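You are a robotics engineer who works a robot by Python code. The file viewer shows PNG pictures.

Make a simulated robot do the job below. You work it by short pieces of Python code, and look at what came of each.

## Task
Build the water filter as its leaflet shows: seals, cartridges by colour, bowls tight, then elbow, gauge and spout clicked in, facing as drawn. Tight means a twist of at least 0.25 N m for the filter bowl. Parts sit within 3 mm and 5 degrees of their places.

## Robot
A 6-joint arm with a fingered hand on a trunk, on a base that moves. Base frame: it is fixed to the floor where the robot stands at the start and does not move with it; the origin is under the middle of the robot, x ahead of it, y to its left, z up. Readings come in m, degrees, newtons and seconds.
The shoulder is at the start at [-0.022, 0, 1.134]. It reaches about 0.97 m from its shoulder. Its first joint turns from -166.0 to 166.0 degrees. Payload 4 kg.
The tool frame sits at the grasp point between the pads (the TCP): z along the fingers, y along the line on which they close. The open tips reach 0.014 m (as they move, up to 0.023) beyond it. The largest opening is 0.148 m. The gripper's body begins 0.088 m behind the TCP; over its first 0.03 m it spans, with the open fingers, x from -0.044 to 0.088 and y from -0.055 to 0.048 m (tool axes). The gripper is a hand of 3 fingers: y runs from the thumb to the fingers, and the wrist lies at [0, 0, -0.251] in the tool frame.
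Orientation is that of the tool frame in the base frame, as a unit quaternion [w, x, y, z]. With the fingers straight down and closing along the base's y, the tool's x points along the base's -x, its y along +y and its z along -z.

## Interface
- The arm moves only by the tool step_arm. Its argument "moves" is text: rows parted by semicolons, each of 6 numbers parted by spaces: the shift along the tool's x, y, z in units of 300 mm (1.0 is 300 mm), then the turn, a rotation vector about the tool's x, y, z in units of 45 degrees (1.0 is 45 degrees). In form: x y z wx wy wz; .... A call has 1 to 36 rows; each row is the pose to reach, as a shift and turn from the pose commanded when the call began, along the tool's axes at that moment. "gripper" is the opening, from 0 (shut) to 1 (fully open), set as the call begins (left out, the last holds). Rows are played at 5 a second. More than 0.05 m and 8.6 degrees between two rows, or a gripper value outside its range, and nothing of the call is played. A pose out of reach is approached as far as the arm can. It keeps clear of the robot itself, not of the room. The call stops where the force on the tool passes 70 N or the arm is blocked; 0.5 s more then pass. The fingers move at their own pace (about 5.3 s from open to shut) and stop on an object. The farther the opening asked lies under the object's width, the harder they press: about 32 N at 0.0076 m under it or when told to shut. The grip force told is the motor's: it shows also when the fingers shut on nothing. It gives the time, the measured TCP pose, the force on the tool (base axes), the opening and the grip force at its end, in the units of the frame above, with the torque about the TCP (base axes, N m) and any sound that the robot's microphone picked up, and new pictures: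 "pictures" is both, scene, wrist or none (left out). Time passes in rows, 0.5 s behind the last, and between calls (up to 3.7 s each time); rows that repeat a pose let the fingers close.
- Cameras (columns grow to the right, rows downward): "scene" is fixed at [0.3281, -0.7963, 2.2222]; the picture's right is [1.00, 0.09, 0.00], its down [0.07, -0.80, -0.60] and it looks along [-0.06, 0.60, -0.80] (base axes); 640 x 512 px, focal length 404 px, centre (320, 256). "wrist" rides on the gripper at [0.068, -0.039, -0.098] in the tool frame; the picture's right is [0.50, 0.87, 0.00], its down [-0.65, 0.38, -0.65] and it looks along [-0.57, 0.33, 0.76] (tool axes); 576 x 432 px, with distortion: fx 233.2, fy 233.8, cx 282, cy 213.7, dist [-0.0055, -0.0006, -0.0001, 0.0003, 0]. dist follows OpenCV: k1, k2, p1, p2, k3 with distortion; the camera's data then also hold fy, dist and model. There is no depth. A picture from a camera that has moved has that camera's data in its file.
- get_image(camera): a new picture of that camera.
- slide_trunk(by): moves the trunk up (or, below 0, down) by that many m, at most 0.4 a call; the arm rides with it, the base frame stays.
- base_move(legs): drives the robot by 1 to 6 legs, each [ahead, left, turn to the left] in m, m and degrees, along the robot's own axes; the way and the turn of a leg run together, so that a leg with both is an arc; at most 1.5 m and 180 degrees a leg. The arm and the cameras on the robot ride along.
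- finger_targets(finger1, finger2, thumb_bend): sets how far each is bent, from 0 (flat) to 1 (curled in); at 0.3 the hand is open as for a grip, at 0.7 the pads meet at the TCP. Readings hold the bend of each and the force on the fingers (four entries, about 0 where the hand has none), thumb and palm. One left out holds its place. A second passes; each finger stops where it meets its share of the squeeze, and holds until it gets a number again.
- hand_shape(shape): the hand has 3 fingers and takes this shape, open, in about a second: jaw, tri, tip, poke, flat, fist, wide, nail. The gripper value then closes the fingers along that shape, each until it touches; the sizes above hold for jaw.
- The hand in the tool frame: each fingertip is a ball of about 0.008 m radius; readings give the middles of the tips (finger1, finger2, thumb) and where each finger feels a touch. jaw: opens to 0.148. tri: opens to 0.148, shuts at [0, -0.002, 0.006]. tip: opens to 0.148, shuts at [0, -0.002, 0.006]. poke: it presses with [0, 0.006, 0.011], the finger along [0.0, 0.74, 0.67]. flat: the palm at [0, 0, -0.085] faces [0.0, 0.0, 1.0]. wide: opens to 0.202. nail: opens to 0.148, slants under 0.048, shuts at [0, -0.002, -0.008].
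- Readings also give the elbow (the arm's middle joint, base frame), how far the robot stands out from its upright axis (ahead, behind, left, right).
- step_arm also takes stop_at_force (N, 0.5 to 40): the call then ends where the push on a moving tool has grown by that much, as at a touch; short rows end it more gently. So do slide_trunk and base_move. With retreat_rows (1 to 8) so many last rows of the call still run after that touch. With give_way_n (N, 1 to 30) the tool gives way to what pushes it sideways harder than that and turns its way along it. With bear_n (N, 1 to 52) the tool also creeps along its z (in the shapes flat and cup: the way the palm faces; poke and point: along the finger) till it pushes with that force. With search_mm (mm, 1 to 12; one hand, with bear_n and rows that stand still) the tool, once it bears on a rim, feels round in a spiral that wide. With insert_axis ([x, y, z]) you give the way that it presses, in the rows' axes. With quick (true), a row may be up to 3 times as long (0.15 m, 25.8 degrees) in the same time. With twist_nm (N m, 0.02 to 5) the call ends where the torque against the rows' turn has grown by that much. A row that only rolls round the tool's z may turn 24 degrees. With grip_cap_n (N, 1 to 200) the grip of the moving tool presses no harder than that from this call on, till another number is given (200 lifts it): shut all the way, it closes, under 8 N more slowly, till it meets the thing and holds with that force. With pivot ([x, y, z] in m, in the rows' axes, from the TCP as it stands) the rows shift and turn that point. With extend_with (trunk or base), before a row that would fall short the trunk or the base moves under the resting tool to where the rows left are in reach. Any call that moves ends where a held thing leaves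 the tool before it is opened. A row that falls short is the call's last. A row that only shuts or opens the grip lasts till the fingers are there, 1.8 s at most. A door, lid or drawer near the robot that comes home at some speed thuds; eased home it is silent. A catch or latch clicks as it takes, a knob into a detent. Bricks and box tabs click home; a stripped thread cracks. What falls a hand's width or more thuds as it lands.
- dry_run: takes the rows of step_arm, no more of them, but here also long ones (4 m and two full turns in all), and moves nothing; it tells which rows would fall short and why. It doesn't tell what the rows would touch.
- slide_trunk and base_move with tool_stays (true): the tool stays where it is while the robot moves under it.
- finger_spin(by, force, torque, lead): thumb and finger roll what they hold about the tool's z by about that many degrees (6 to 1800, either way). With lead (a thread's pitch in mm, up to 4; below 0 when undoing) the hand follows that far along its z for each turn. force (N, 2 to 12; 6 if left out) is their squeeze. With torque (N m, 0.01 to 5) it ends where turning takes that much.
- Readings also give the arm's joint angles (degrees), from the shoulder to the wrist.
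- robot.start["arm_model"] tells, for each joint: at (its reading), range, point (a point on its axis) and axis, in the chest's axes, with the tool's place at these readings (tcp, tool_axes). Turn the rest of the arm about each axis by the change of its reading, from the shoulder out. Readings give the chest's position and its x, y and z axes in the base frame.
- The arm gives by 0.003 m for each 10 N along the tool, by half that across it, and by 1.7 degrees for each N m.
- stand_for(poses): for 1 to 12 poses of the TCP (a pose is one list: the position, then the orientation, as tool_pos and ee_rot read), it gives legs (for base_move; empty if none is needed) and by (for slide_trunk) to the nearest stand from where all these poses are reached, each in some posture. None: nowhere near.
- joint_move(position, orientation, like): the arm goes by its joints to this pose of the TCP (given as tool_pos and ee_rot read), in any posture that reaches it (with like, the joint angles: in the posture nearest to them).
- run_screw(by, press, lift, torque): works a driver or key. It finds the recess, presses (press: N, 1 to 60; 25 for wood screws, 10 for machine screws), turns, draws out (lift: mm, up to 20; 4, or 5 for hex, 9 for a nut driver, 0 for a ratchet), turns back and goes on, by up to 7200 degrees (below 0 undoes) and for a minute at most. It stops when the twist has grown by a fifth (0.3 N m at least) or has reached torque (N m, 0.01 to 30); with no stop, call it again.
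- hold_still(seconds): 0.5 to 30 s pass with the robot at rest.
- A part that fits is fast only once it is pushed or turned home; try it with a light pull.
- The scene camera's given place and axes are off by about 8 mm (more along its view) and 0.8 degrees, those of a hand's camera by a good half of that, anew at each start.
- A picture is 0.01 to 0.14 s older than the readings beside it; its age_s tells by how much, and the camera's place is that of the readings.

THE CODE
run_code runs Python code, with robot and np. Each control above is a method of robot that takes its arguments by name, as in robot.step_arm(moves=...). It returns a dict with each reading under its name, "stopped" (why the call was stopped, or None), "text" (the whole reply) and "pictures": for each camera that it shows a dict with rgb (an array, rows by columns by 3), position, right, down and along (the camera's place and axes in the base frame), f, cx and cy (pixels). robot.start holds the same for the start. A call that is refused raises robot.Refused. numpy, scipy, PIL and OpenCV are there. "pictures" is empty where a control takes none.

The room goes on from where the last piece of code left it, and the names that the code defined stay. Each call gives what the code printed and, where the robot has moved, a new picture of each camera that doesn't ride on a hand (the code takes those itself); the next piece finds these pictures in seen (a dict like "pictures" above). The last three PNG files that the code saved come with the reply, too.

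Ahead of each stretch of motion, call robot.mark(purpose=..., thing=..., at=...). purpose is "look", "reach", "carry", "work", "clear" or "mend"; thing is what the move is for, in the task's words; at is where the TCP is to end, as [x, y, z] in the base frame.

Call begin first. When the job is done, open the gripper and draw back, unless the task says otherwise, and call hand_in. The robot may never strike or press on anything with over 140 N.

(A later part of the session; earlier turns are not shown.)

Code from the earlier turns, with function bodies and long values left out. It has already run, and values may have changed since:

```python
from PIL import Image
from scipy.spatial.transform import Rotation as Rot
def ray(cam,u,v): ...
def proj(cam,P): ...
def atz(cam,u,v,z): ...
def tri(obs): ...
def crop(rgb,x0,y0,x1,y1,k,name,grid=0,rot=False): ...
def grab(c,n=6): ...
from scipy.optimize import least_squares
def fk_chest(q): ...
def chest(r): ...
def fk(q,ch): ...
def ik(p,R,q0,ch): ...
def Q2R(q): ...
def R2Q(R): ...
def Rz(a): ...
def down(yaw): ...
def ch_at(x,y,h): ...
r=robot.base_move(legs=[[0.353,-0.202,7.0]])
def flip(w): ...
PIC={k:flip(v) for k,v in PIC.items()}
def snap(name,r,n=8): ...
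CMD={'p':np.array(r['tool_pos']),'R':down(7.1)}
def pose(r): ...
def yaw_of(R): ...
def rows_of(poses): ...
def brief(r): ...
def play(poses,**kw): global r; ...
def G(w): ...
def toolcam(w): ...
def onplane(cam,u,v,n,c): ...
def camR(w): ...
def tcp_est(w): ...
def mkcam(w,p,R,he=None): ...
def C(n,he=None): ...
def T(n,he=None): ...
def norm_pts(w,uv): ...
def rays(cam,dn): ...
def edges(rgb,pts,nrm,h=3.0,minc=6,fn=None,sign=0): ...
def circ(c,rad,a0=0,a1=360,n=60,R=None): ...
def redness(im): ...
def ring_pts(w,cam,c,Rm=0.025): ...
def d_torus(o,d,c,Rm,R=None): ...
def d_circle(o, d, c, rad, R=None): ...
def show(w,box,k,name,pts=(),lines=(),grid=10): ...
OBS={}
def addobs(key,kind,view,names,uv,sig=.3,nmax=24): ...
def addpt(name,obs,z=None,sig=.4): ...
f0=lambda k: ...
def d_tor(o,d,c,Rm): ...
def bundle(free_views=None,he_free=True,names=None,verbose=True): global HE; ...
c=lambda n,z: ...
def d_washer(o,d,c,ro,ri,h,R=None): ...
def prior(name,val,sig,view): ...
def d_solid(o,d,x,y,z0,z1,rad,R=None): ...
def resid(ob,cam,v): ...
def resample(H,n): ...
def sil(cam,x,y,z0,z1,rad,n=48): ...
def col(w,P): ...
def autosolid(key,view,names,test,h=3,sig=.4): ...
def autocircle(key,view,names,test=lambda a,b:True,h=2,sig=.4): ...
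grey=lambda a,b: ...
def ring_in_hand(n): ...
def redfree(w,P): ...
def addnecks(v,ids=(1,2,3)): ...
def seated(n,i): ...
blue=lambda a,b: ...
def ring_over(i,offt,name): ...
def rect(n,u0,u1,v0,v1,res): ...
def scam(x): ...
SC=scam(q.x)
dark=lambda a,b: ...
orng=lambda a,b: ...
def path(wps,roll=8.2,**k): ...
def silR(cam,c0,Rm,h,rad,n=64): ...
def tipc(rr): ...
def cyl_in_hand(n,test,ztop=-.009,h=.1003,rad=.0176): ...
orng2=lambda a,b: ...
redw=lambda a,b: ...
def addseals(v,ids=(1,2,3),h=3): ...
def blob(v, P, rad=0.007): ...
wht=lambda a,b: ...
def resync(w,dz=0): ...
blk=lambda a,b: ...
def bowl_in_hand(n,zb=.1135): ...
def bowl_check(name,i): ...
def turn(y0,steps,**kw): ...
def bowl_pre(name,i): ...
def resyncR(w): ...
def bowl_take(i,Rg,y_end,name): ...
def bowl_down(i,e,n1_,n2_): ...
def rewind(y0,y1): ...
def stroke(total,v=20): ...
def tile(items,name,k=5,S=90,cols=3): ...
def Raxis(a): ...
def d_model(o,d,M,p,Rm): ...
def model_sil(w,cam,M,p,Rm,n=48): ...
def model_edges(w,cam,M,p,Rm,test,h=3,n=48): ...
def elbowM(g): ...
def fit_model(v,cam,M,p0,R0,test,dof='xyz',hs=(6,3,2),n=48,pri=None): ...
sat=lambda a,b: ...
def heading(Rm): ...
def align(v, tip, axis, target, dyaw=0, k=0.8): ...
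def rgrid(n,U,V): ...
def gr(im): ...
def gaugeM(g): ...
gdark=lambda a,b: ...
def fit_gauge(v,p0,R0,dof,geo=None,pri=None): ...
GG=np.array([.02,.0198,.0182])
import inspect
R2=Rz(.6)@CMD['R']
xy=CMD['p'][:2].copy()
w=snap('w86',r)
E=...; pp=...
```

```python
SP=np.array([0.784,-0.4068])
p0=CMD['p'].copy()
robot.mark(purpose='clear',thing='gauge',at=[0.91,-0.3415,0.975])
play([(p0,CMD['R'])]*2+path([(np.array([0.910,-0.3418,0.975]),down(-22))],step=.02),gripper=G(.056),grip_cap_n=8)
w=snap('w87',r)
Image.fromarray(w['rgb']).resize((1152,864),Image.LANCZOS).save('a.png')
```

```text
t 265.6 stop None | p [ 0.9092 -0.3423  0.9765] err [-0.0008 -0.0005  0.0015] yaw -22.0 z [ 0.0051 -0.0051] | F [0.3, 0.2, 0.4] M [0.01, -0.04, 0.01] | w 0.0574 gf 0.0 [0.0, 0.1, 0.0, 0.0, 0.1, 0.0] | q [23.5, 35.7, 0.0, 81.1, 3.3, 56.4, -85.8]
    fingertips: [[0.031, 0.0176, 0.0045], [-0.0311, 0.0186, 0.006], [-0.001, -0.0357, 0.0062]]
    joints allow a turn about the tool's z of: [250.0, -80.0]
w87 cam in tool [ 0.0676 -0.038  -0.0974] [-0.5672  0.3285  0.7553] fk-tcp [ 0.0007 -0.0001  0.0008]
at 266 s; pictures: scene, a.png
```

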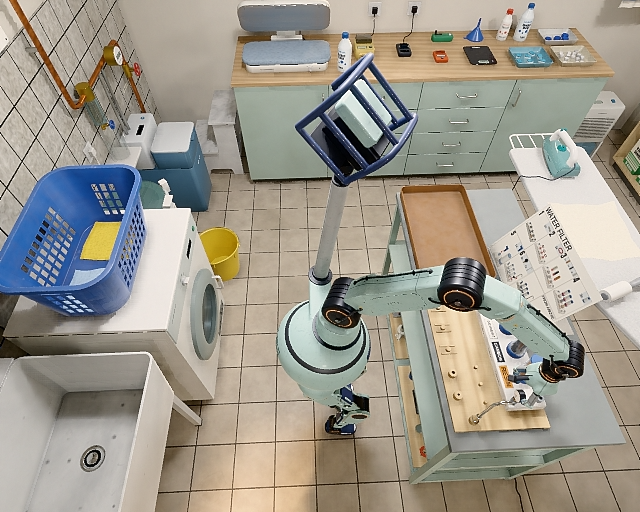

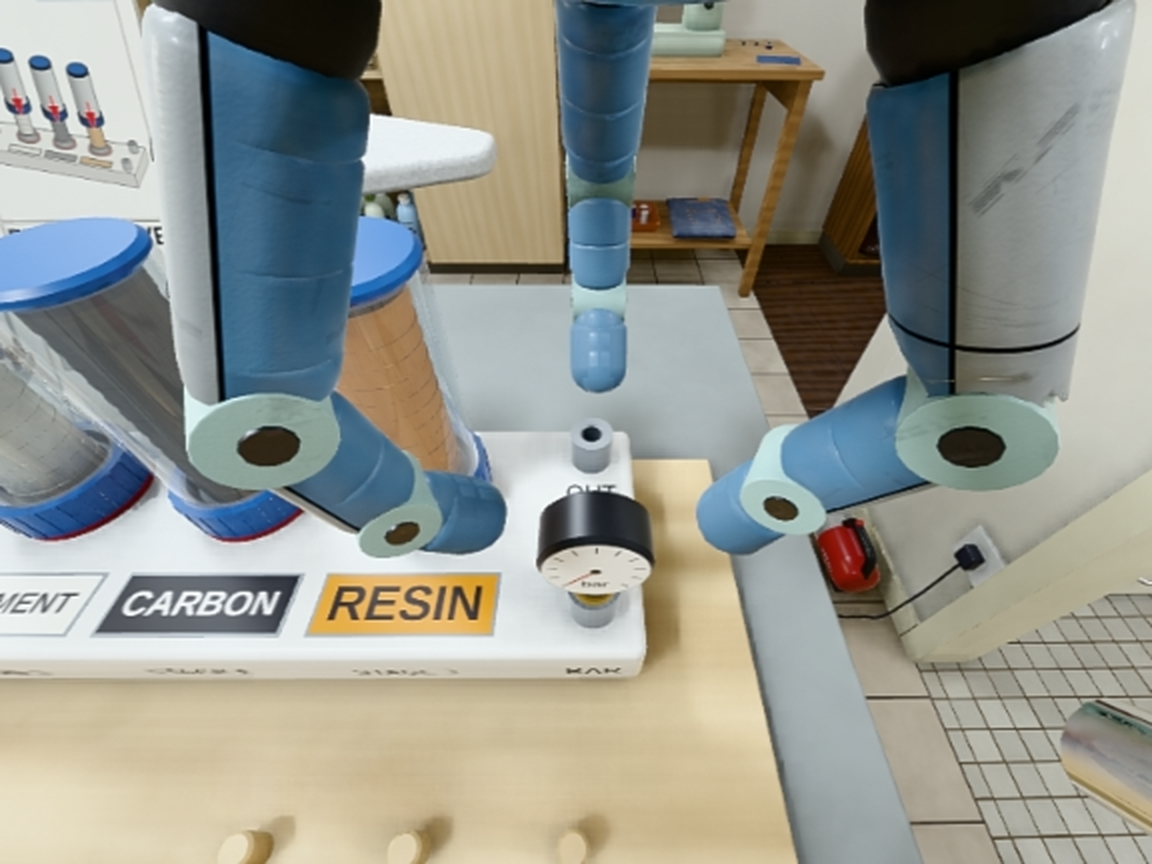

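```python
print([(k,o['names'],o.get('kind')) for k,o in OBS.items() if 'outx' in o['names']])
E=autosolid('outsock','w87',['outx','outy','topz','sockz','sockr2'],grey);print(len(E))
E2=autosolid('gsock','w87',['gx','gy','topz','sockz','sockr2'],grey);print(len(E2))
print(c('out','sockz'))
bundle(['w87'],False,names=['outx','outy'])
cam=C('w87')
show(PIC['w87'],(250,195,345,325),7,'a.png',pts=[E,E2],lines=[proj(cam,circ(c('out','sockz'),.0042))])
p,Rm,g,pts=fit_gauge('w87',np.array([.91,-.3415,.9225]),Rz(188),'xyzw',geo=GG,pri=[.002]*3+[.03]*3);print(p,heading(Rm))
wps=[(np.array([0.908,-0.343,1.085]),down(-22)),(np.r_[SP,1.085],down(38)),(np.r_[SP,1.06],down(38))]
ps=path(wps,step=.035,blend=.02)
for q in ps: print(q[0])
print(robot.dry_run(moves=rows_of(ps+[(np.r_[SP,.957],down(38)),(np.r_[SP,1.08],down(38)),(np.r_[.9892,-.3303,1.05],down(-52)),(np.r_[.9892,-.3303,.99],down(-52))]))['text'])
```

```text
[(('out', 'w7'), ['outx', 'outy', 'sockz'], 'pt'), (('out', 'w1'), ['outx', 'outy', 'sockz'], 'pt'), (('out', 'w21'), ['outx', 'outy', 'sockz'], 'pt'), (('outsock', 'w7'), ['outx', 'outy', 'topz', 'sockz', 'sockr2'], 'solid'), (('outsock', 'w24'), ['outx', 'outy', 'topz', 'sockz', 'sockr2'], 'solid'), (('out', 'w24'), ['outx', 'outy', 'sockz'], 'pt'), (('out', 'w23'), ['outx', 'outy', 'sockz'], 'pt'), (('outsock', 'w26'), ['outx', 'outy', 'topz', 'sockz', 'sockr2'], 'solid'), (('outsock', 'w27'), ['outx', 'outy', 'topz', 'sockz', 'sockr2'], 'solid')]
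31
19
[ 0.9892 -0.3303  0.8902]
w87 dp [-0.1  0.3 -0.3] [ 0.02  0.05 -0.01] p [ 0.9095 -0.342   0.9766]
outx 0.9892(0.1), outy -0.3303(0.1)
worst [(1.7, 'gx', 'w87'), (1.3, 'outx', 'w24'), (1.0, 'outx', 'w21'), (0.9, 'outx', 'w7'), (0.8, 'outx', 'w23')]
w87 42 32 rms 0.13 sd [0.0002 0.0001 0.0003 0.0039]
[ 0.9107 -0.3411  0.9214] -171.98844653511424
[ 0.9098 -0.3419  0.9873]
[ 0.9093 -0.3422  1.0135]
[ 0.9087 -0.3426  1.0482]
[ 0.9061 -0.344   1.0791]
[ 0.8919 -0.3513  1.085 ]
[ 0.875 -0.36   1.085]
[ 0.8582 -0.3686  1.085 ]
[ 0.8413 -0.3773  1.085 ]
[ 0.8243 -0.3861  1.085 ]
[ 0.8074 -0.3948  1.085 ]
[ 0.7909 -0.4033  1.0845]
[ 0.784  -0.4068  1.0723]
[ 0.784  -0.4068  1.06  ]
every row is in reach
fingertips at the last pose, as now bent (base frame): [[0.984, -0.295, 0.985], [1.023, -0.344, 0.984], [0.961, -0.353, 0.984]]
at 266 s; pictures: scene, a.png
```

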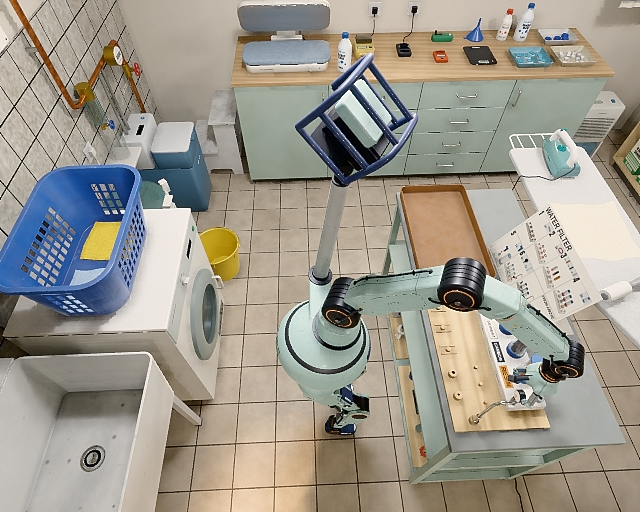

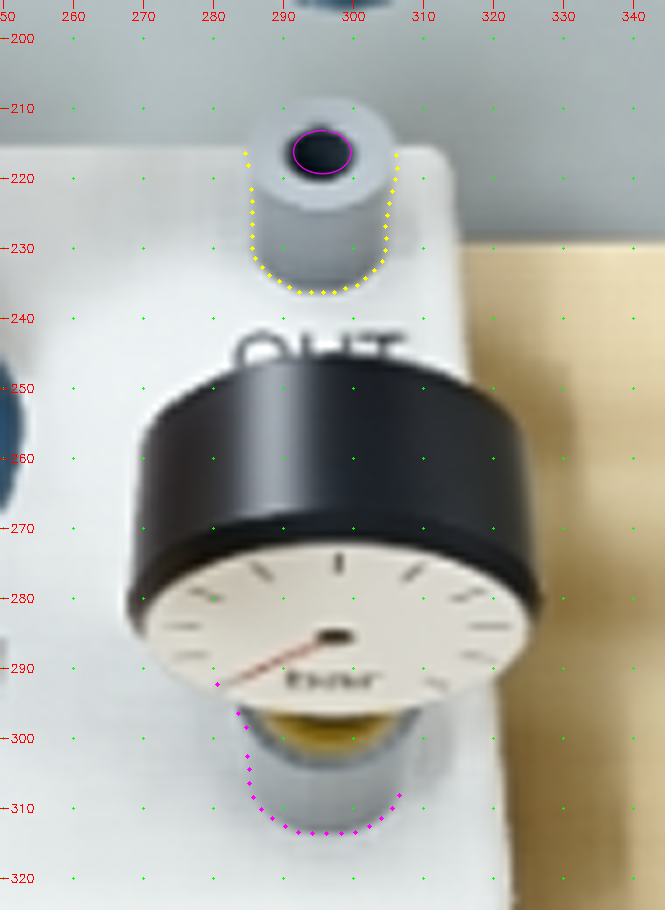

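```python
robot.mark(purpose='reach',thing='spout',at=[0.784,-0.4068,0.958])
wps=[(np.array([0.908,-0.343,1.08]),down(-22)),(np.r_[SP,1.08],down(38)),(np.r_[SP,1.06],down(38))]
play(path(wps,step=.035,blend=.02))
w=snap('w88',r)
Image.fromarray(w['rgb']).resize((1152,864),Image.LANCZOS).save('a.png')
```

```text
t 268.6 stop None | p [ 0.7831 -0.4075  1.0593] err [-0.0009 -0.0007 -0.0007] yaw 37.8 z [0.0006 0.0044] | F [0.4, -0.5, 0.5] M [-0.01, 0.02, 0.01] | w 0.0574 gf 0.2 [0.0, 0.0, 0.0, 0.0, 0.0, 0.1] | q [35.9, 17.5, 0.0, 98.9, 5.1, 57.9, -159.1]
    fingertips: [[0.031, 0.0176, 0.0045], [-0.0311, 0.0186, 0.006], [-0.001, -0.0357, 0.0062]]
    joints allow a turn about the tool's z of: [330.0, -10.0]
w88 cam in tool [ 0.0664 -0.0379 -0.0975] [-0.5659  0.325   0.7577] fk-tcp [0.0004 0.0008 0.0011]
at 269 s; pictures: scene, a.png
```

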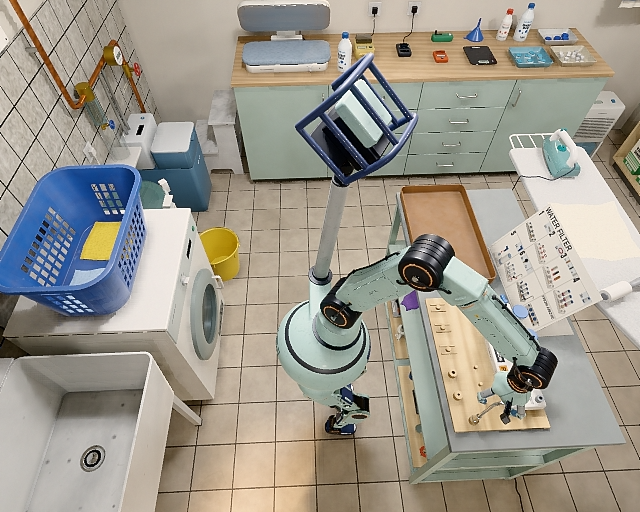

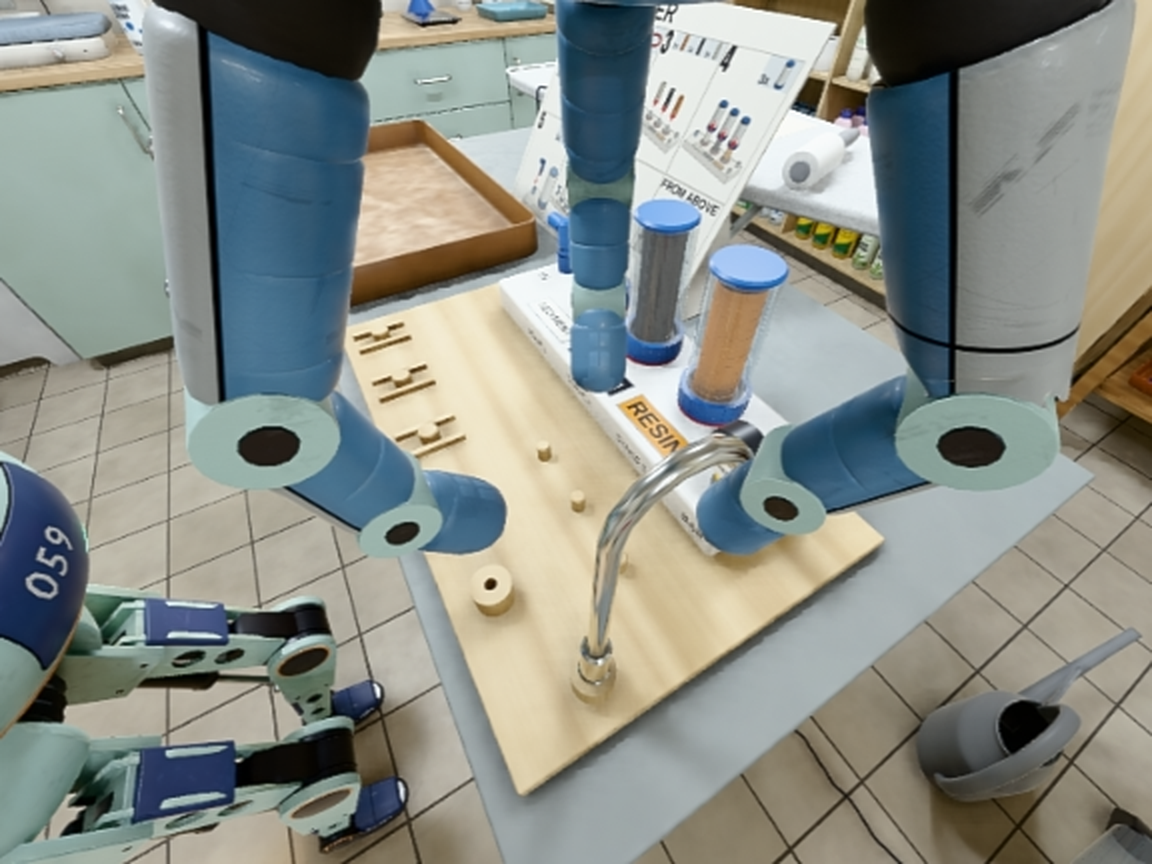

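```python
def spline(b=np.r_[SP,.856],Rm=Rz(8),H=.14,Ra=.035,ang=150,n=20):
    a=np.radians(np.linspace(0,ang,n));L=np.vstack([np.c_[np.zeros(8),np.zeros(8),np.linspace(0,H,8,endpoint=False)],np.c_[Ra*(1-np.cos(a)),0*a,H+Ra*np.sin(a)]])
    return b+L@Rm.T
L=spline()
vis=[]
for v in PIC:
    try:
        cam=C(v);uv=proj(cam,L)
        if (uv[:,0]>0).all() and (uv[:,0]<576).all() and (uv[:,1]>0).all() and (uv[:,1]<432).all(): vis.append(v);print(v,uv.min(0).round(),uv.max(0).round(),np.array(PIC[v]['position']).round(3))
    except Exception as e: pass
cam=C('w88')
show(PIC['w88'],(260,195,400,365),5,'a.png',lines=[proj(cam,L)])
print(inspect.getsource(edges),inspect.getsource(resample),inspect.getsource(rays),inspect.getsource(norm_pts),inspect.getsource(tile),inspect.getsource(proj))
```

```text
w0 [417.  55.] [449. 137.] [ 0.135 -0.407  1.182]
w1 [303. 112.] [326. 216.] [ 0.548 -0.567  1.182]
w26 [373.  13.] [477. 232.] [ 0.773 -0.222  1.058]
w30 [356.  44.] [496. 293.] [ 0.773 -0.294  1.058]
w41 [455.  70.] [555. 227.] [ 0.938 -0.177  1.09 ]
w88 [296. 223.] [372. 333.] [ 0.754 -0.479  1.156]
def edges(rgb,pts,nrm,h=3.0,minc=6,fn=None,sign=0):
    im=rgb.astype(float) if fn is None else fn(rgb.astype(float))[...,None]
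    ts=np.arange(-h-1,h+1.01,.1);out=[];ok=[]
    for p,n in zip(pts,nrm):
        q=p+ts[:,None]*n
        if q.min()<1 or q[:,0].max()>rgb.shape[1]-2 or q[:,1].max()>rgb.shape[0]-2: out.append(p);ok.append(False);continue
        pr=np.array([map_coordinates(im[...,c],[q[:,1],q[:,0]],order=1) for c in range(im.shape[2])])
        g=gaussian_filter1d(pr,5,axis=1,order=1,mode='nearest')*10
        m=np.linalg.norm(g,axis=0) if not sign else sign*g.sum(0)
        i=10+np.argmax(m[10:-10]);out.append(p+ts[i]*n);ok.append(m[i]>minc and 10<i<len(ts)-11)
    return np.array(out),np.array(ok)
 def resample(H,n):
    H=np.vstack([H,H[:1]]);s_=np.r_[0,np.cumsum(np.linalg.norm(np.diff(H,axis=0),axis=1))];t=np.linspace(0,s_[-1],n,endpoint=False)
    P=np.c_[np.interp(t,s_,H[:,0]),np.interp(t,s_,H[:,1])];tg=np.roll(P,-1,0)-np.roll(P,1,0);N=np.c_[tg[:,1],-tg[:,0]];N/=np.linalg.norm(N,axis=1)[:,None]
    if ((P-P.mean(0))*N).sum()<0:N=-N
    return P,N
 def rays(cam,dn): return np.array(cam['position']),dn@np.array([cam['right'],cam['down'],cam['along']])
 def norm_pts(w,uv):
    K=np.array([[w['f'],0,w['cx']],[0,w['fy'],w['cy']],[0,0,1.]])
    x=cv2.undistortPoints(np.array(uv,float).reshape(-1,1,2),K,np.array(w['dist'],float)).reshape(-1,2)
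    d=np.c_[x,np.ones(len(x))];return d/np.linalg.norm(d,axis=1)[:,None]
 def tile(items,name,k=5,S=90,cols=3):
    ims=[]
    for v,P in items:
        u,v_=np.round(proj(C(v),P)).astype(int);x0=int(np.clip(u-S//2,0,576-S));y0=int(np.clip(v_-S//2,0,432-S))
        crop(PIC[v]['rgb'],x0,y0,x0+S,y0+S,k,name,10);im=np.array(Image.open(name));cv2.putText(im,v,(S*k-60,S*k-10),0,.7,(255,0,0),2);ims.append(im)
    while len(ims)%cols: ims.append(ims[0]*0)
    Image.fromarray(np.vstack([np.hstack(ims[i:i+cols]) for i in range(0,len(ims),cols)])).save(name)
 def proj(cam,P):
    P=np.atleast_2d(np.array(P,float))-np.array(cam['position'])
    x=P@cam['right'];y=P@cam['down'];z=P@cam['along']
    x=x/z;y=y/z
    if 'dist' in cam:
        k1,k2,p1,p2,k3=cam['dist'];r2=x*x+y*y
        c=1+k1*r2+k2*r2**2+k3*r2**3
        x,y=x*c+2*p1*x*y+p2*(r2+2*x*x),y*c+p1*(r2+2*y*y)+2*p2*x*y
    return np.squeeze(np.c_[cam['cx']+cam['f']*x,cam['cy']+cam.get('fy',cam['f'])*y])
at 269 s; pictures: a.png
```

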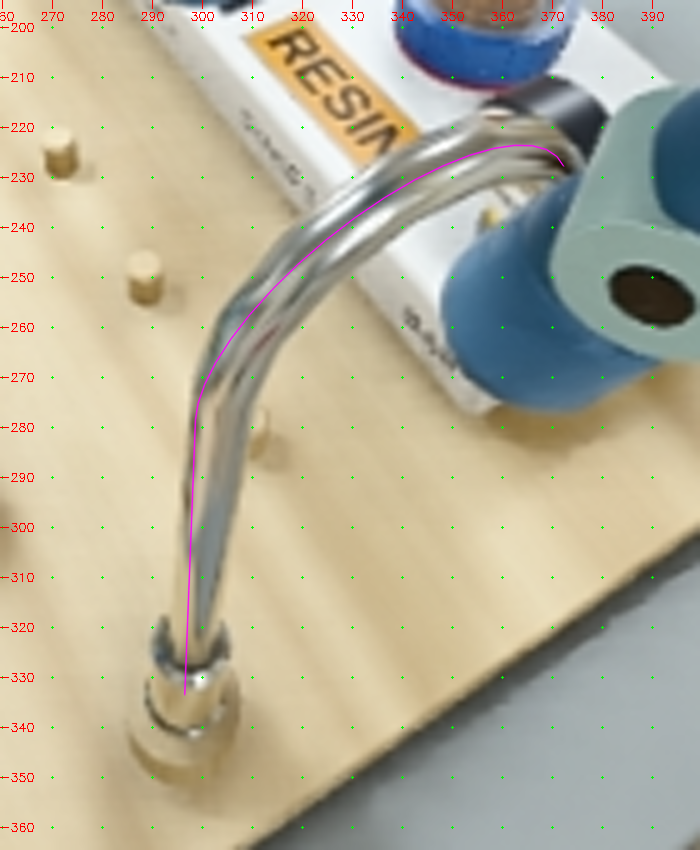

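```python
show(PIC['w30'],(335,25,515,315),4,'a.png',lines=[proj(C('w30'),L)])
show(PIC['w26'],(355,0,495,255),4,'b.png',lines=[proj(C('w26'),L)])
show(PIC['w1'],(280,100,350,230),7,'c1.png',lines=[proj(C('w1'),L)])
show(PIC['w41'],(440,58,570,240),5,'c2.png',lines=[proj(C('w41'),L)])
Image.fromarray(np.hstack([np.array(Image.open('c1.png')),np.array(Image.open('c2.png'))])).save('c.png')
for n in 'abc': Image.open(n+'.png').copy().save(n+'.png')
```

```text
at 269 s; pictures: a.png, b.png, c.png
```

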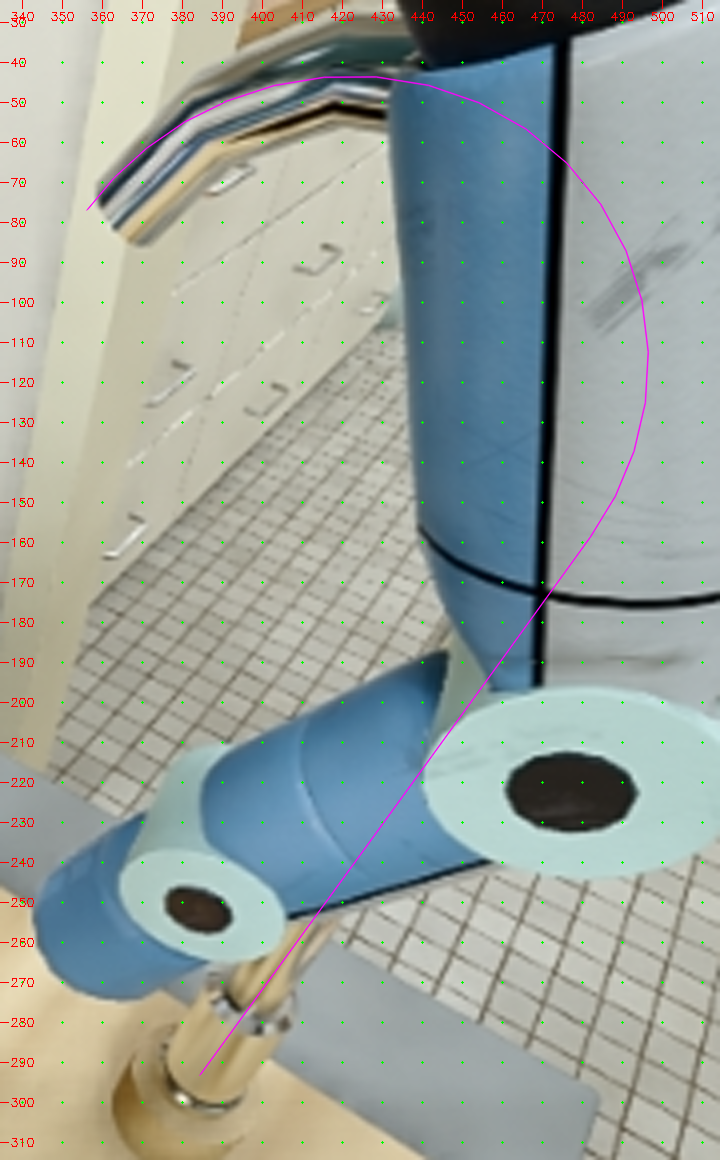

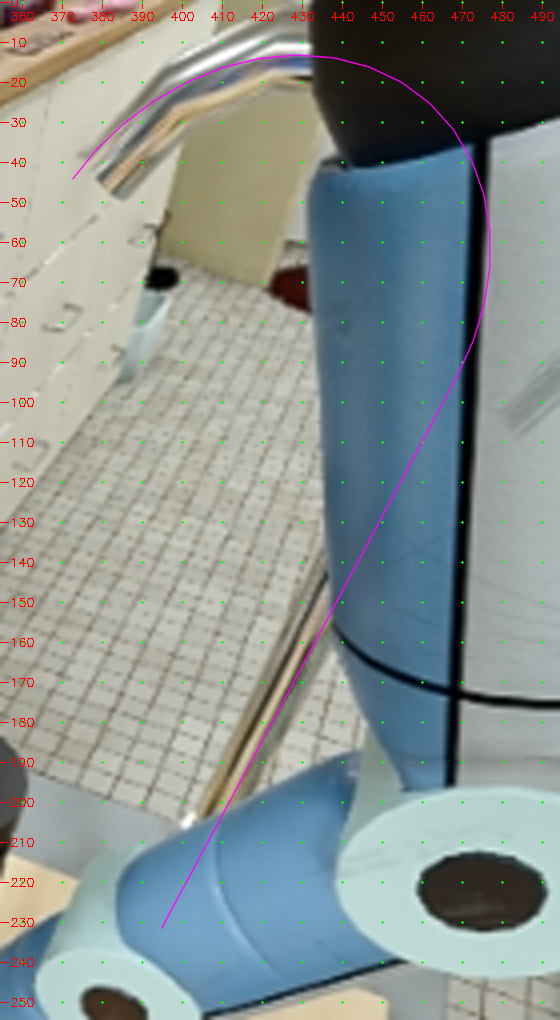

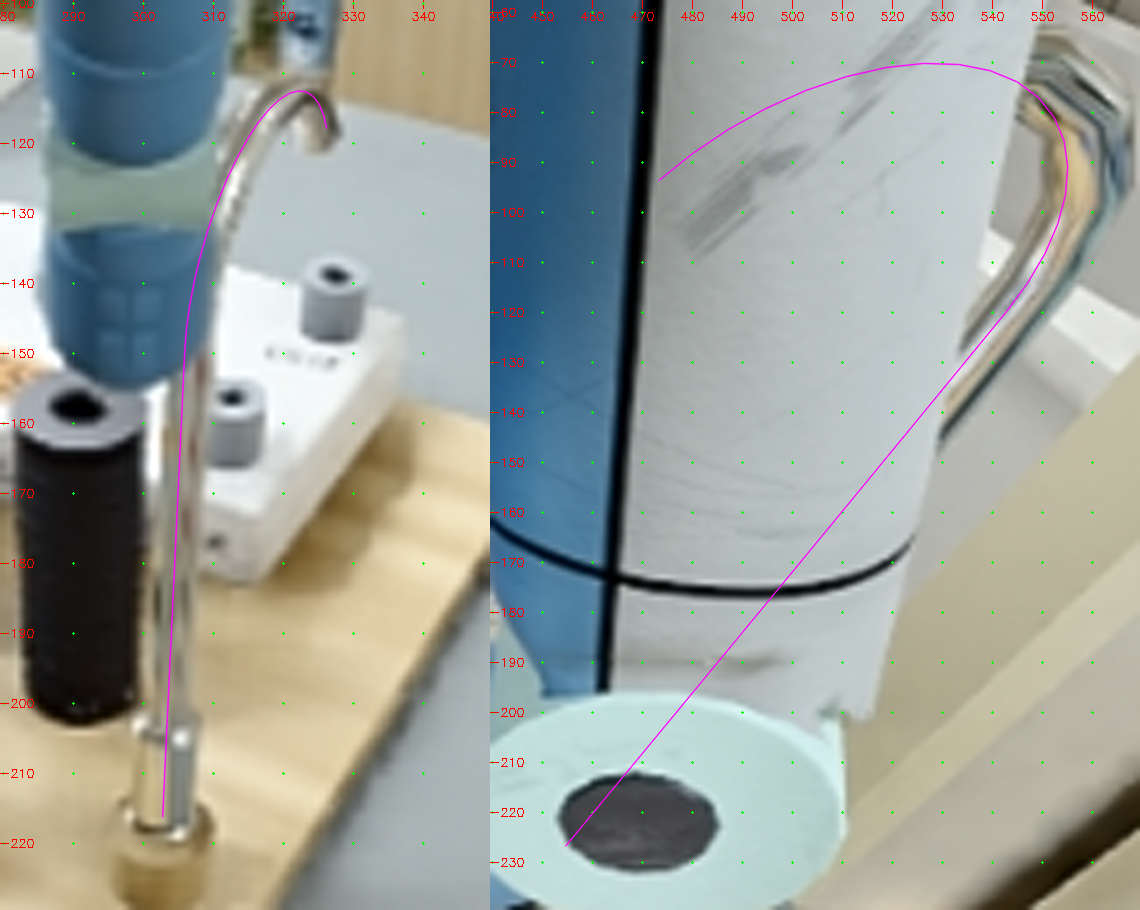

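```python
def spV(g):
    H,Ra,da=g[:3];a=np.arange(6)*da
    return np.vstack([[0,0,.04],np.c_[Ra*(1-np.cos(a)),0*a,H+Ra*np.sin(a)]])
def d_poly(o,d,V):
    out=[]
    for A,B in zip(V[:-1],V[1:]):
        u=B-A;a=(A-o)-d*(d@(A-o))[:,None];b=u-d*(d@u)[:,None];t=np.clip(-(a*b).sum(1)/np.maximum((b*b).sum(1),1e-12),0,1)
        out.append(np.linalg.norm(a+b*t[:,None],axis=1))
    return np.min(out,0)
MP={'w88':[(298.5,322),(301.3,300),(303.3,280),(304.6,270),(310,258),(322,243),(341,229),(360,222.5)],
'w30':[(386,54),(419,43),(402,266),(410,256)],'w26':[(398,22),(422,12.5),(408,201),(420,178),(433,153)],
'w41':[(535,133),(548,115),(558,100),(560,86),(551,73)],'w1':[(304.3,198),(305.5,175),(306.8,155),(312.5,127),(317,117)]}
VP={'w30':{6:(364,79),5:(386,54),4:(419,43)},'w26':{6:(382,45),5:(398,22),4:(422,12.5)},'w1':{6:(325.3,119.5)}}
def unS(x): return np.r_[x[:2],.856],Rot.from_rotvec([x[2],x[3],0]).as_matrix()@Rz(np.degrees(x[4])),x[5:]
def f(x):
    b,Rm,g=unS(x);V=b+spV(g)@Rm.T;out=[]
    for v,P in MP.items():
        cam=C(v);U=proj(cam,V);P=np.array(P,float);ds=[]
        for A,B in zip(U[:-1],U[1:]):
            u=B-A;t=np.clip((P-A)@u/(u@u),0,1);e=P-A-t[:,None]*u;ds.append(np.linalg.norm(e,axis=1)*np.sign(e@[u[1],-u[0]]))
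        ds=np.array(ds);out.append(ds[np.abs(ds).argmin(0),np.arange(len(P))])
        for k,uv in VP.get(v,{}).items(): out.append((U[k]-uv)*.6)
    return np.concatenate(out)
q=least_squares(f,np.r_[SP,0,0,np.radians(8),.143,.03,np.radians(30)],x_scale=[1e-3,1e-3,.01,.01,.02,1e-3,1e-3,.01],loss='soft_l1');xs=q.x
b,Rm,g=unS(xs);print(b,Rm[:,2],np.degrees(xs[4]),g[:2],np.degrees(g[2]),np.std(q.fun));print(np.sqrt(np.diag(np.linalg.pinv(q.jac.T@q.jac))))
V=b+spV(g)@Rm.T;print(V)
def sp_edges(w,cam,V,rad,h,skip=None,minc=6):
    P=[];N=[]
    for i,(A,B) in enumerate(zip(V[:-1],V[1:])):
        n=max(int(np.linalg.norm(proj(cam,B)-proj(cam,A))/2),2);n=min(n,80)
        for t in (np.arange(n)+.5)/n:
            X=A+(B-A)*t;s=np.cross(B-A,X-np.array(cam['position']));s/=np.linalg.norm(s)
            if (X-np.array(cam['position']))@cam['along']<.01: continue
            for sg in (1,-1):
                a,b_=proj(cam,X+sg*rad*s),proj(cam,X);P.append(a);tg=proj(cam,X+(B-A)*.01)-b_;nn=np.array([tg[1],-tg[0]]);nn/=np.linalg.norm(nn);N.append(nn*np.sign(nn@(a-b_)))
    P,N=np.array(P),np.array(N);E,ok=edges(w['rgb'],P,N,h,minc=minc)
    return P,N,E,ok
P,N,E,ok=sp_edges(PIC['w88'],C('w88'),V,.0048,2)
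show(PIC['w88'],(260,195,400,365),5,'a.png',pts=[P],lines=[proj(C('w88'),V)])
P,N,E,ok=sp_edges(PIC['w30'],C('w30'),V,.0048,2)
show(PIC['w30'],(335,25,515,315),4,'b.png',pts=[P],lines=[proj(C('w30'),V)])
P,N,E,ok=sp_edges(PIC['w87'],C('w87'),V[-2:],.0048,2)
show(PIC['w87'],(500,330,576,430),6,'c.png',pts=[P],lines=[proj(C('w87'),V[-2:])])
```

```text
[ 0.7835 -0.4104  0.856 ] [0.0361 0.0389 0.9986] 6.071468643507781 [0.149  0.0289] 31.997129285876017 2.249443076103095
[0.0009 0.0019 0.0163 0.0115 0.0402 0.0012 0.0008 0.0077]
[[ 0.7849 -0.4089  0.8959]
 [ 0.7888 -0.4046  1.0048]
 [ 0.7938 -0.4036  1.0199]
 [ 0.8059 -0.4019  1.0301]
 [ 0.8216 -0.4002  1.0322]
 [ 0.8361 -0.3988  1.0257]
 [ 0.845  -0.3984  1.0124]]
at 269 s; pictures: a.png, b.png, c.png
```

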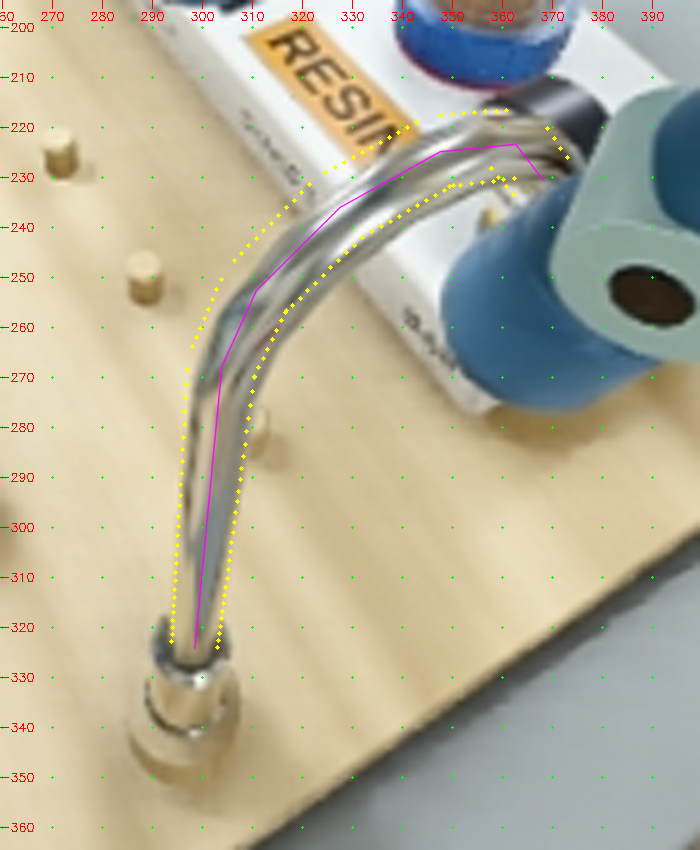

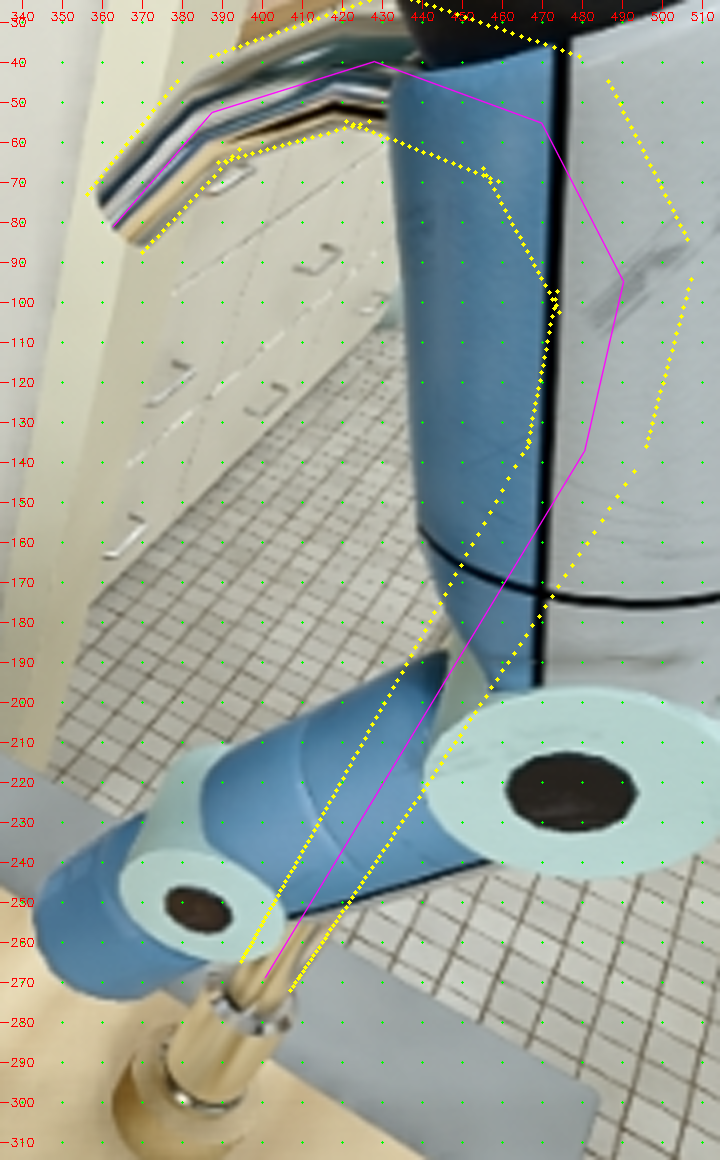

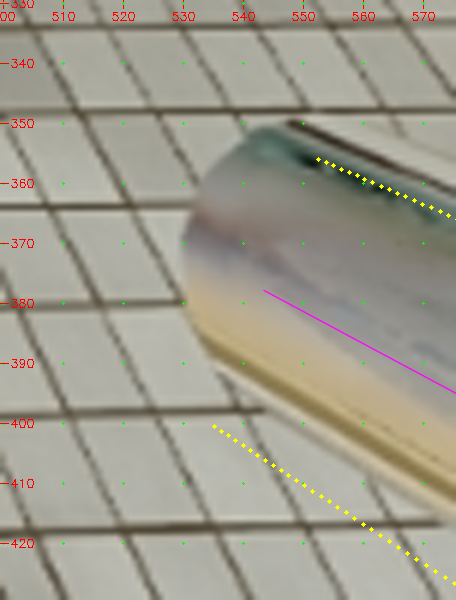

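```python
NS=6
def spV(g):
    H,Ra,da=g[:3];a=np.arange(NS+1)*da
    return np.vstack([[0,0,.04],np.c_[Ra*(1-np.cos(a)),0*a,H+Ra*np.sin(a)]])
VP={'w30':{-1:(364,79),-2:(386,54),-3:(419,43)},'w26':{-1:(382,45),-2:(398,22),-3:(422,12.5)},'w1':{-1:(325.3,119.5)}}
res={}
for NS in (5,6,7,8,9):
    q=least_squares(f,np.r_[SP,0,0,np.radians(8),.143,.03,np.radians(160/NS)],x_scale=[1e-3,1e-3,.01,.01,.02,1e-3,1e-3,.01],loss='soft_l1');res[NS]=q
    b,Rm,g=unS(q.x);print(NS,b,Rm[:,2],np.degrees(q.x[4]),g[:2],np.degrees(g[2]),np.std(q.fun))
NS=min(res,key=lambda k:res[k].cost);xs=res[NS].x;b,Rm,g=unS(xs);V=b+spV(g)@Rm.T;print(V);print(res[NS].fun.round(1))
P,N,E,ok=sp_edges(PIC['w88'],C('w88'),V,.0042,2)
show(PIC['w88'],(260,195,400,365),5,'a.png',pts=[P],lines=[proj(C('w88'),V)])
P,N,E,ok=sp_edges(PIC['w41'],C('w41'),V,.0042,2)
show(PIC['w41'],(500,50,576,170),6,'b.png',pts=[P],lines=[proj(C('w41'),V)])
P,N,E,ok=sp_edges(PIC['w87'],C('w87'),V[-2:],.0042,2)
show(PIC['w87'],(500,330,576,430),6,'c.png',pts=[P],lines=[proj(C('w87'),V[-2:])])
```

```text
5 [ 0.7835 -0.4104  0.856 ] [0.0361 0.0389 0.9986] 6.072156811368944 [0.149  0.0289] 31.997225246832063 2.2494540355211123
6 [ 0.7855 -0.4086  0.856 ] [0.0032 0.0104 0.9999] 9.997320086532499 [0.1462 0.0307] 26.128809994758278 1.5337635960415248
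7 [ 0.7875 -0.4066  0.856 ] [-0.036  -0.02    0.9992] 13.137903372344928 [0.1422 0.0333] 21.933816973303045 1.4343613138950304
8 [ 0.7884 -0.4056  0.856 ] [-0.054  -0.0356  0.9979] 14.740498464967912 [0.1405 0.0346] 18.853303674739823 1.7135646918463212
9 [ 0.7895 -0.4048  0.856 ] [-0.0746 -0.0517  0.9959] 16.617200872704874 [0.1378 0.0364] 16.414674985840534 2.0537516845849577
[[ 0.7861 -0.4074  0.896 ]
 [ 0.7824 -0.4094  0.9981]
 [ 0.7843 -0.4091  1.0106]
 [ 0.7906 -0.4078  1.0215]
 [ 0.8004 -0.4056  1.0292]
 [ 0.8123 -0.4028  1.0326]
 [ 0.8246 -0.4     1.0311]
 [ 0.8354 -0.3974  1.0251]
 [ 0.8433 -0.3954  1.0154]]
[ 0.3 -3.  -4.9 -2.6 -0.6  0.7  0.6  0.2 -1.2  0.9 -1.  -1.  -0.5 -1.3  0.3  0.7  0.2 -0.7 -2.   0.   0.5  1.8  3.3 -1.4 -1.4  0.1  1.3  0.2 -0.1
 -3.  -1.6 -2.3 -1.1  0.7  0.2  0.1 -0.3 -1.1 -1.2 -1.4 -1.2]
at 269 s; pictures: a.png, b.png, c.png
```

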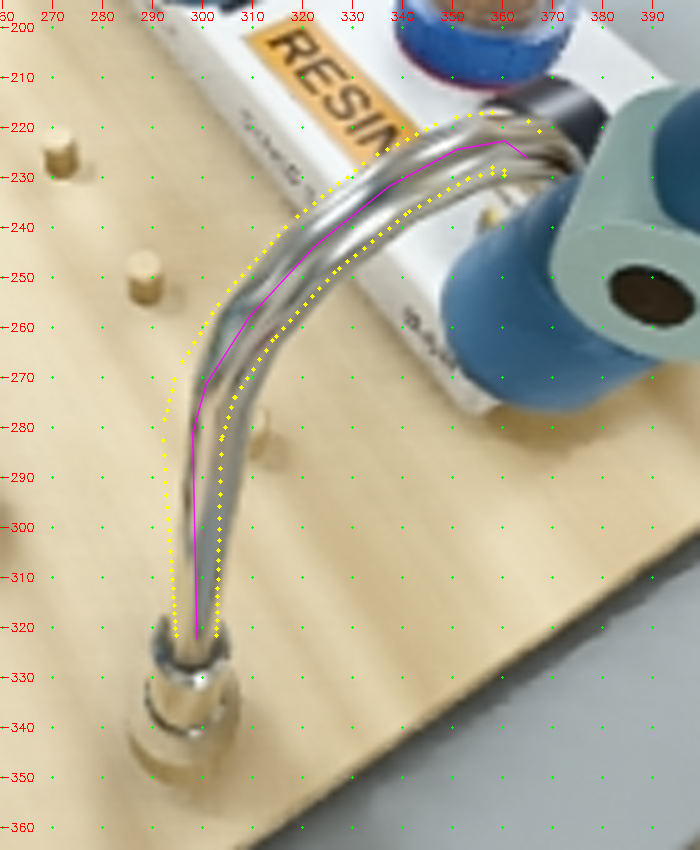

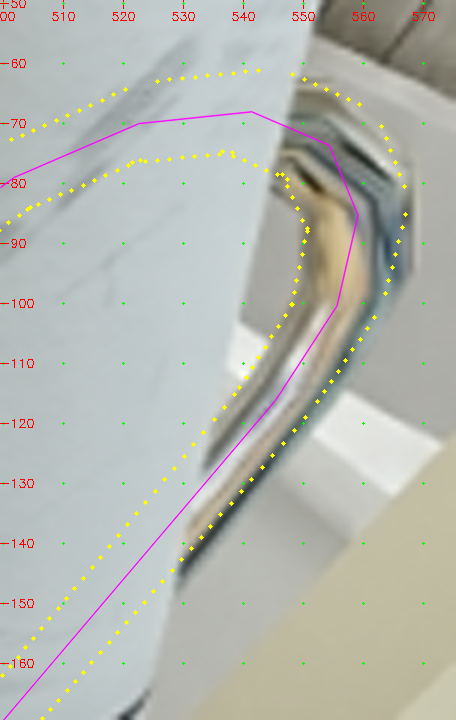

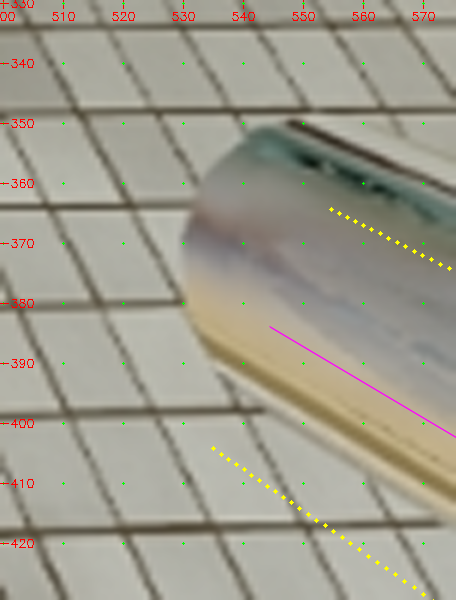

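```python
NS=6
a=np.arange(7)*np.radians(26.1);g0=np.r_[.146+.0307*np.sin(a),.0307*(1-np.cos(a[1:]))]
def spV(g): return np.vstack([[0,0,.04],np.c_[np.r_[0,g[7:13]],np.zeros(7),g[:7]]])
VP['w87']={-1:(539.5,369.5)};MP['w87']=[(570,386.5)]
def f2(x): return np.r_[f(x),(x[5:]-g0)/.004]
q=least_squares(f2,np.r_[SP,0,0,np.radians(8),g0],x_scale=[1e-3,1e-3,.01,.01,.02]+[1e-3]*13,loss='soft_l1');xs=q.x
b,Rm,g=unS(xs);V=b+spV(g)@Rm.T;print(b,Rm[:,2],np.degrees(xs[4]));print(spV(g));print(V);print(q.fun.round(1));print(np.sqrt(np.diag(np.linalg.pinv(q.jac.T@q.jac))))
LL=np.vstack([A+(B-A)*t for A,B in zip(V[:-1],V[1:]) for t in np.linspace(0,1,int(np.linalg.norm(B-A)/.004),endpoint=False)])
for v in PIC:
    try:
        cam=C(v);uv=proj(cam,LL);m=(uv[:,0]>0)&(uv[:,0]<576)&(uv[:,1]>0)&(uv[:,1]<432)&((LL-cam['position'])@cam['along']/np.linalg.norm(LL-cam['position'],axis=1)>.5)
        if m.sum()>3: print(v,m.sum(),uv[m].min(0).round(),uv[m].max(0).round(),np.array(PIC[v]['position']).round(3),'pose' in PIC[v])
    except Exception as e: pass
P,N,E,ok=sp_edges(PIC['w88'],C('w88'),V,.0042,2)
show(PIC['w88'],(260,195,400,365),5,'a.png',pts=[P],lines=[proj(C('w88'),V)])
```

```text
[ 0.785  -0.4079  0.856 ] [0.0126 0.0053 0.9999] 9.14868769250714
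[[ 0.      0.      0.04  ]
 [ 0.      0.      0.1452]
 [-0.0024  0.      0.1603]
 [ 0.0116  0.      0.1718]
 [ 0.0263  0.      0.178 ]
 [ 0.0382  0.      0.1753]
 [ 0.0501  0.      0.1702]
 [ 0.0599  0.      0.1582]]
[[ 0.7855 -0.4077  0.896 ]
 [ 0.7868 -0.4072  1.0011]
 [ 0.7846 -0.4075  1.0163]
 [ 0.7986 -0.4052  1.0276]
 [ 0.8132 -0.4028  1.0336]
 [ 0.8249 -0.4009  1.0307]
 [ 0.8366 -0.3991  1.0255]
 [ 0.8461 -0.3976  1.0134]]
[-0.  -1.  -1.3 -3.  -2.2  0.2  0.4  1.5  0.5  0.4 -0.5 -1.5 -2.3 -0.2  0.4 -0.8  0.1 -0.3 -0.4 -0.4  1.   0.7  0.3 -3.5  0.  -0.3  0.4 -0.1  0.3
 -5.7 -4.5 -1.3 -0.5 -0.1  0.2  0.2  0.  -1.7 -1.4 -0.1 -0.6 -0.3  0.3  0.3 -0.2  0.2  0.4  0.5 -0.1  0.2  0.  -1.4 -0.1  0.5 -0.  -0.1  0.3]
[0.0009 0.0018 0.0128 0.0115 0.0179 0.0041 0.0023 0.0021 0.0016 0.0005 0.0007 0.0009 0.0027 0.0037 0.0042 0.0013 0.0013 0.0011]
w0 45 [423.  55.] [450. 122.] [ 0.135 -0.407  1.182] True
w1 45 [304. 113.] [325. 200.] [ 0.548 -0.567  1.182] True
w2 5 [550. 404.] [572. 405.] [ 0.648 -0.322  1.091] True
w26 45 [383.   8.] [488. 204.] [ 0.773 -0.222  1.058] True
w27 27 [424.   4.] [510. 174.] [ 0.773 -0.222  1.022] True
w28 20 [533.  59.] [575. 176.] [ 0.886 -0.016  1.099] True
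w29 13 [545.  36.] [576. 160.] [ 0.882 -0.018  1.076] True
w30 45 [368.  39.] [515. 269.] [ 0.773 -0.294  1.058] True
w31 28 [417.  18.] [568. 241.] [ 0.772 -0.292  1.022] False
w32 16 [532.  94.] [573. 220.] [ 0.893 -0.108  1.1  ] True
w33 16 [532.  94.] [573. 220.] [ 0.893 -0.108  1.1  ] True
w34 7 [554. 187.] [575. 205.] [ 0.894 -0.104  1.076] True
w41 45 [471.  66.] [562. 204.] [ 0.938 -0.177  1.09 ] False
w44 32 [495.  70.] [575. 216.] [ 0.929 -0.179  1.086] False
w70 25 [429.   0.] [497. 146.] [ 0.656 -0.228  1.016] False
w71 16 [446.   8.] [493. 109.] [ 0.656 -0.229  0.983] False
w72 16 [446.   8.] [493. 109.] [ 0.656 -0.229  0.983] False
w80 29 [408.   3.] [526. 215.] [ 0.662 -0.343  1.027] False
w81 20 [435.   2.] [530. 174.] [ 0.664 -0.342  0.988] False
w82 20 [435.   1.] [531. 174.] [ 0.664 -0.342  0.988] False
w88 45 [298. 223.] [367. 323.] [ 0.754 -0.479  1.156] False
at 269 s; pictures: a.png
```

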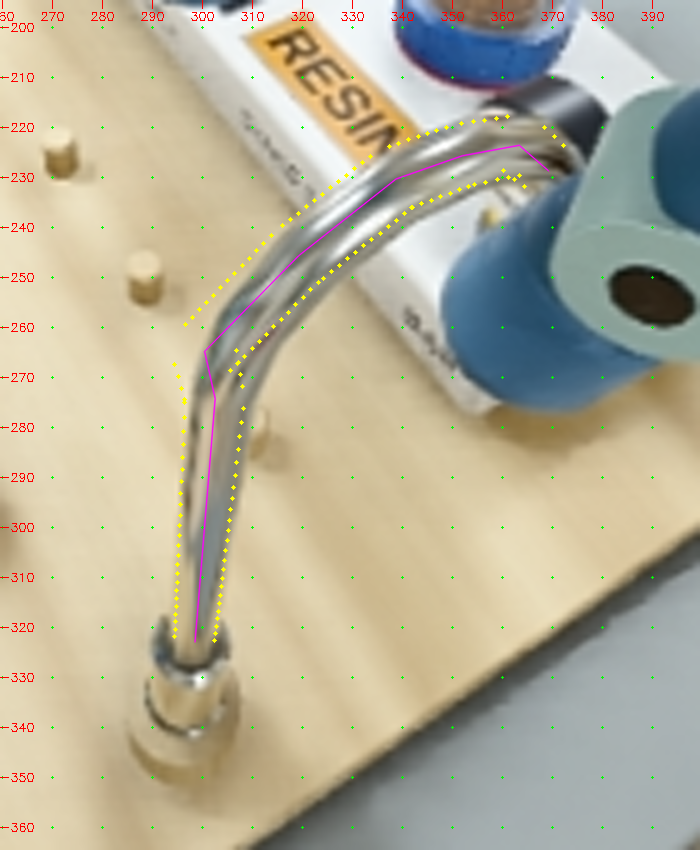

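```python
NS=6
def spV(g):
    H,Ra,da=g[:3];a=np.arange(NS+1)*da
    return np.vstack([[0,0,.04],np.c_[Ra*(1-np.cos(a)),0*a,H+Ra*np.sin(a)]])
xs=res[6].x;b,Rm,g=unS(xs);V=b+spV(g)@Rm.T
V0=np.vstack([b,V])
ims=[]
for v in ('w80','w81'):
    show(PIC[v],(370,0,576,260),3,'c1.png',lines=[proj(C(v),V0)],grid=20);ims.append(np.array(Image.open('c1.png')))
Image.fromarray(np.hstack(ims)).save('a.png')
ims=[]
for v in ('w31','w44'):
    show(PIC[v],(370,0,576,300),3,'c1.png',lines=[proj(C(v),V0)],grid=20);ims.append(np.array(Image.open('c1.png')))
Image.open('a.png').copy().save('a.png')
Image.fromarray(np.hstack(ims)).save('b.png')
s=grab('scene',8);show(s,(460,385,520,435),14,'c.png',lines=[proj(SC,V0)])
```

```text
at 269 s; pictures: a.png, b.png, c.png
```

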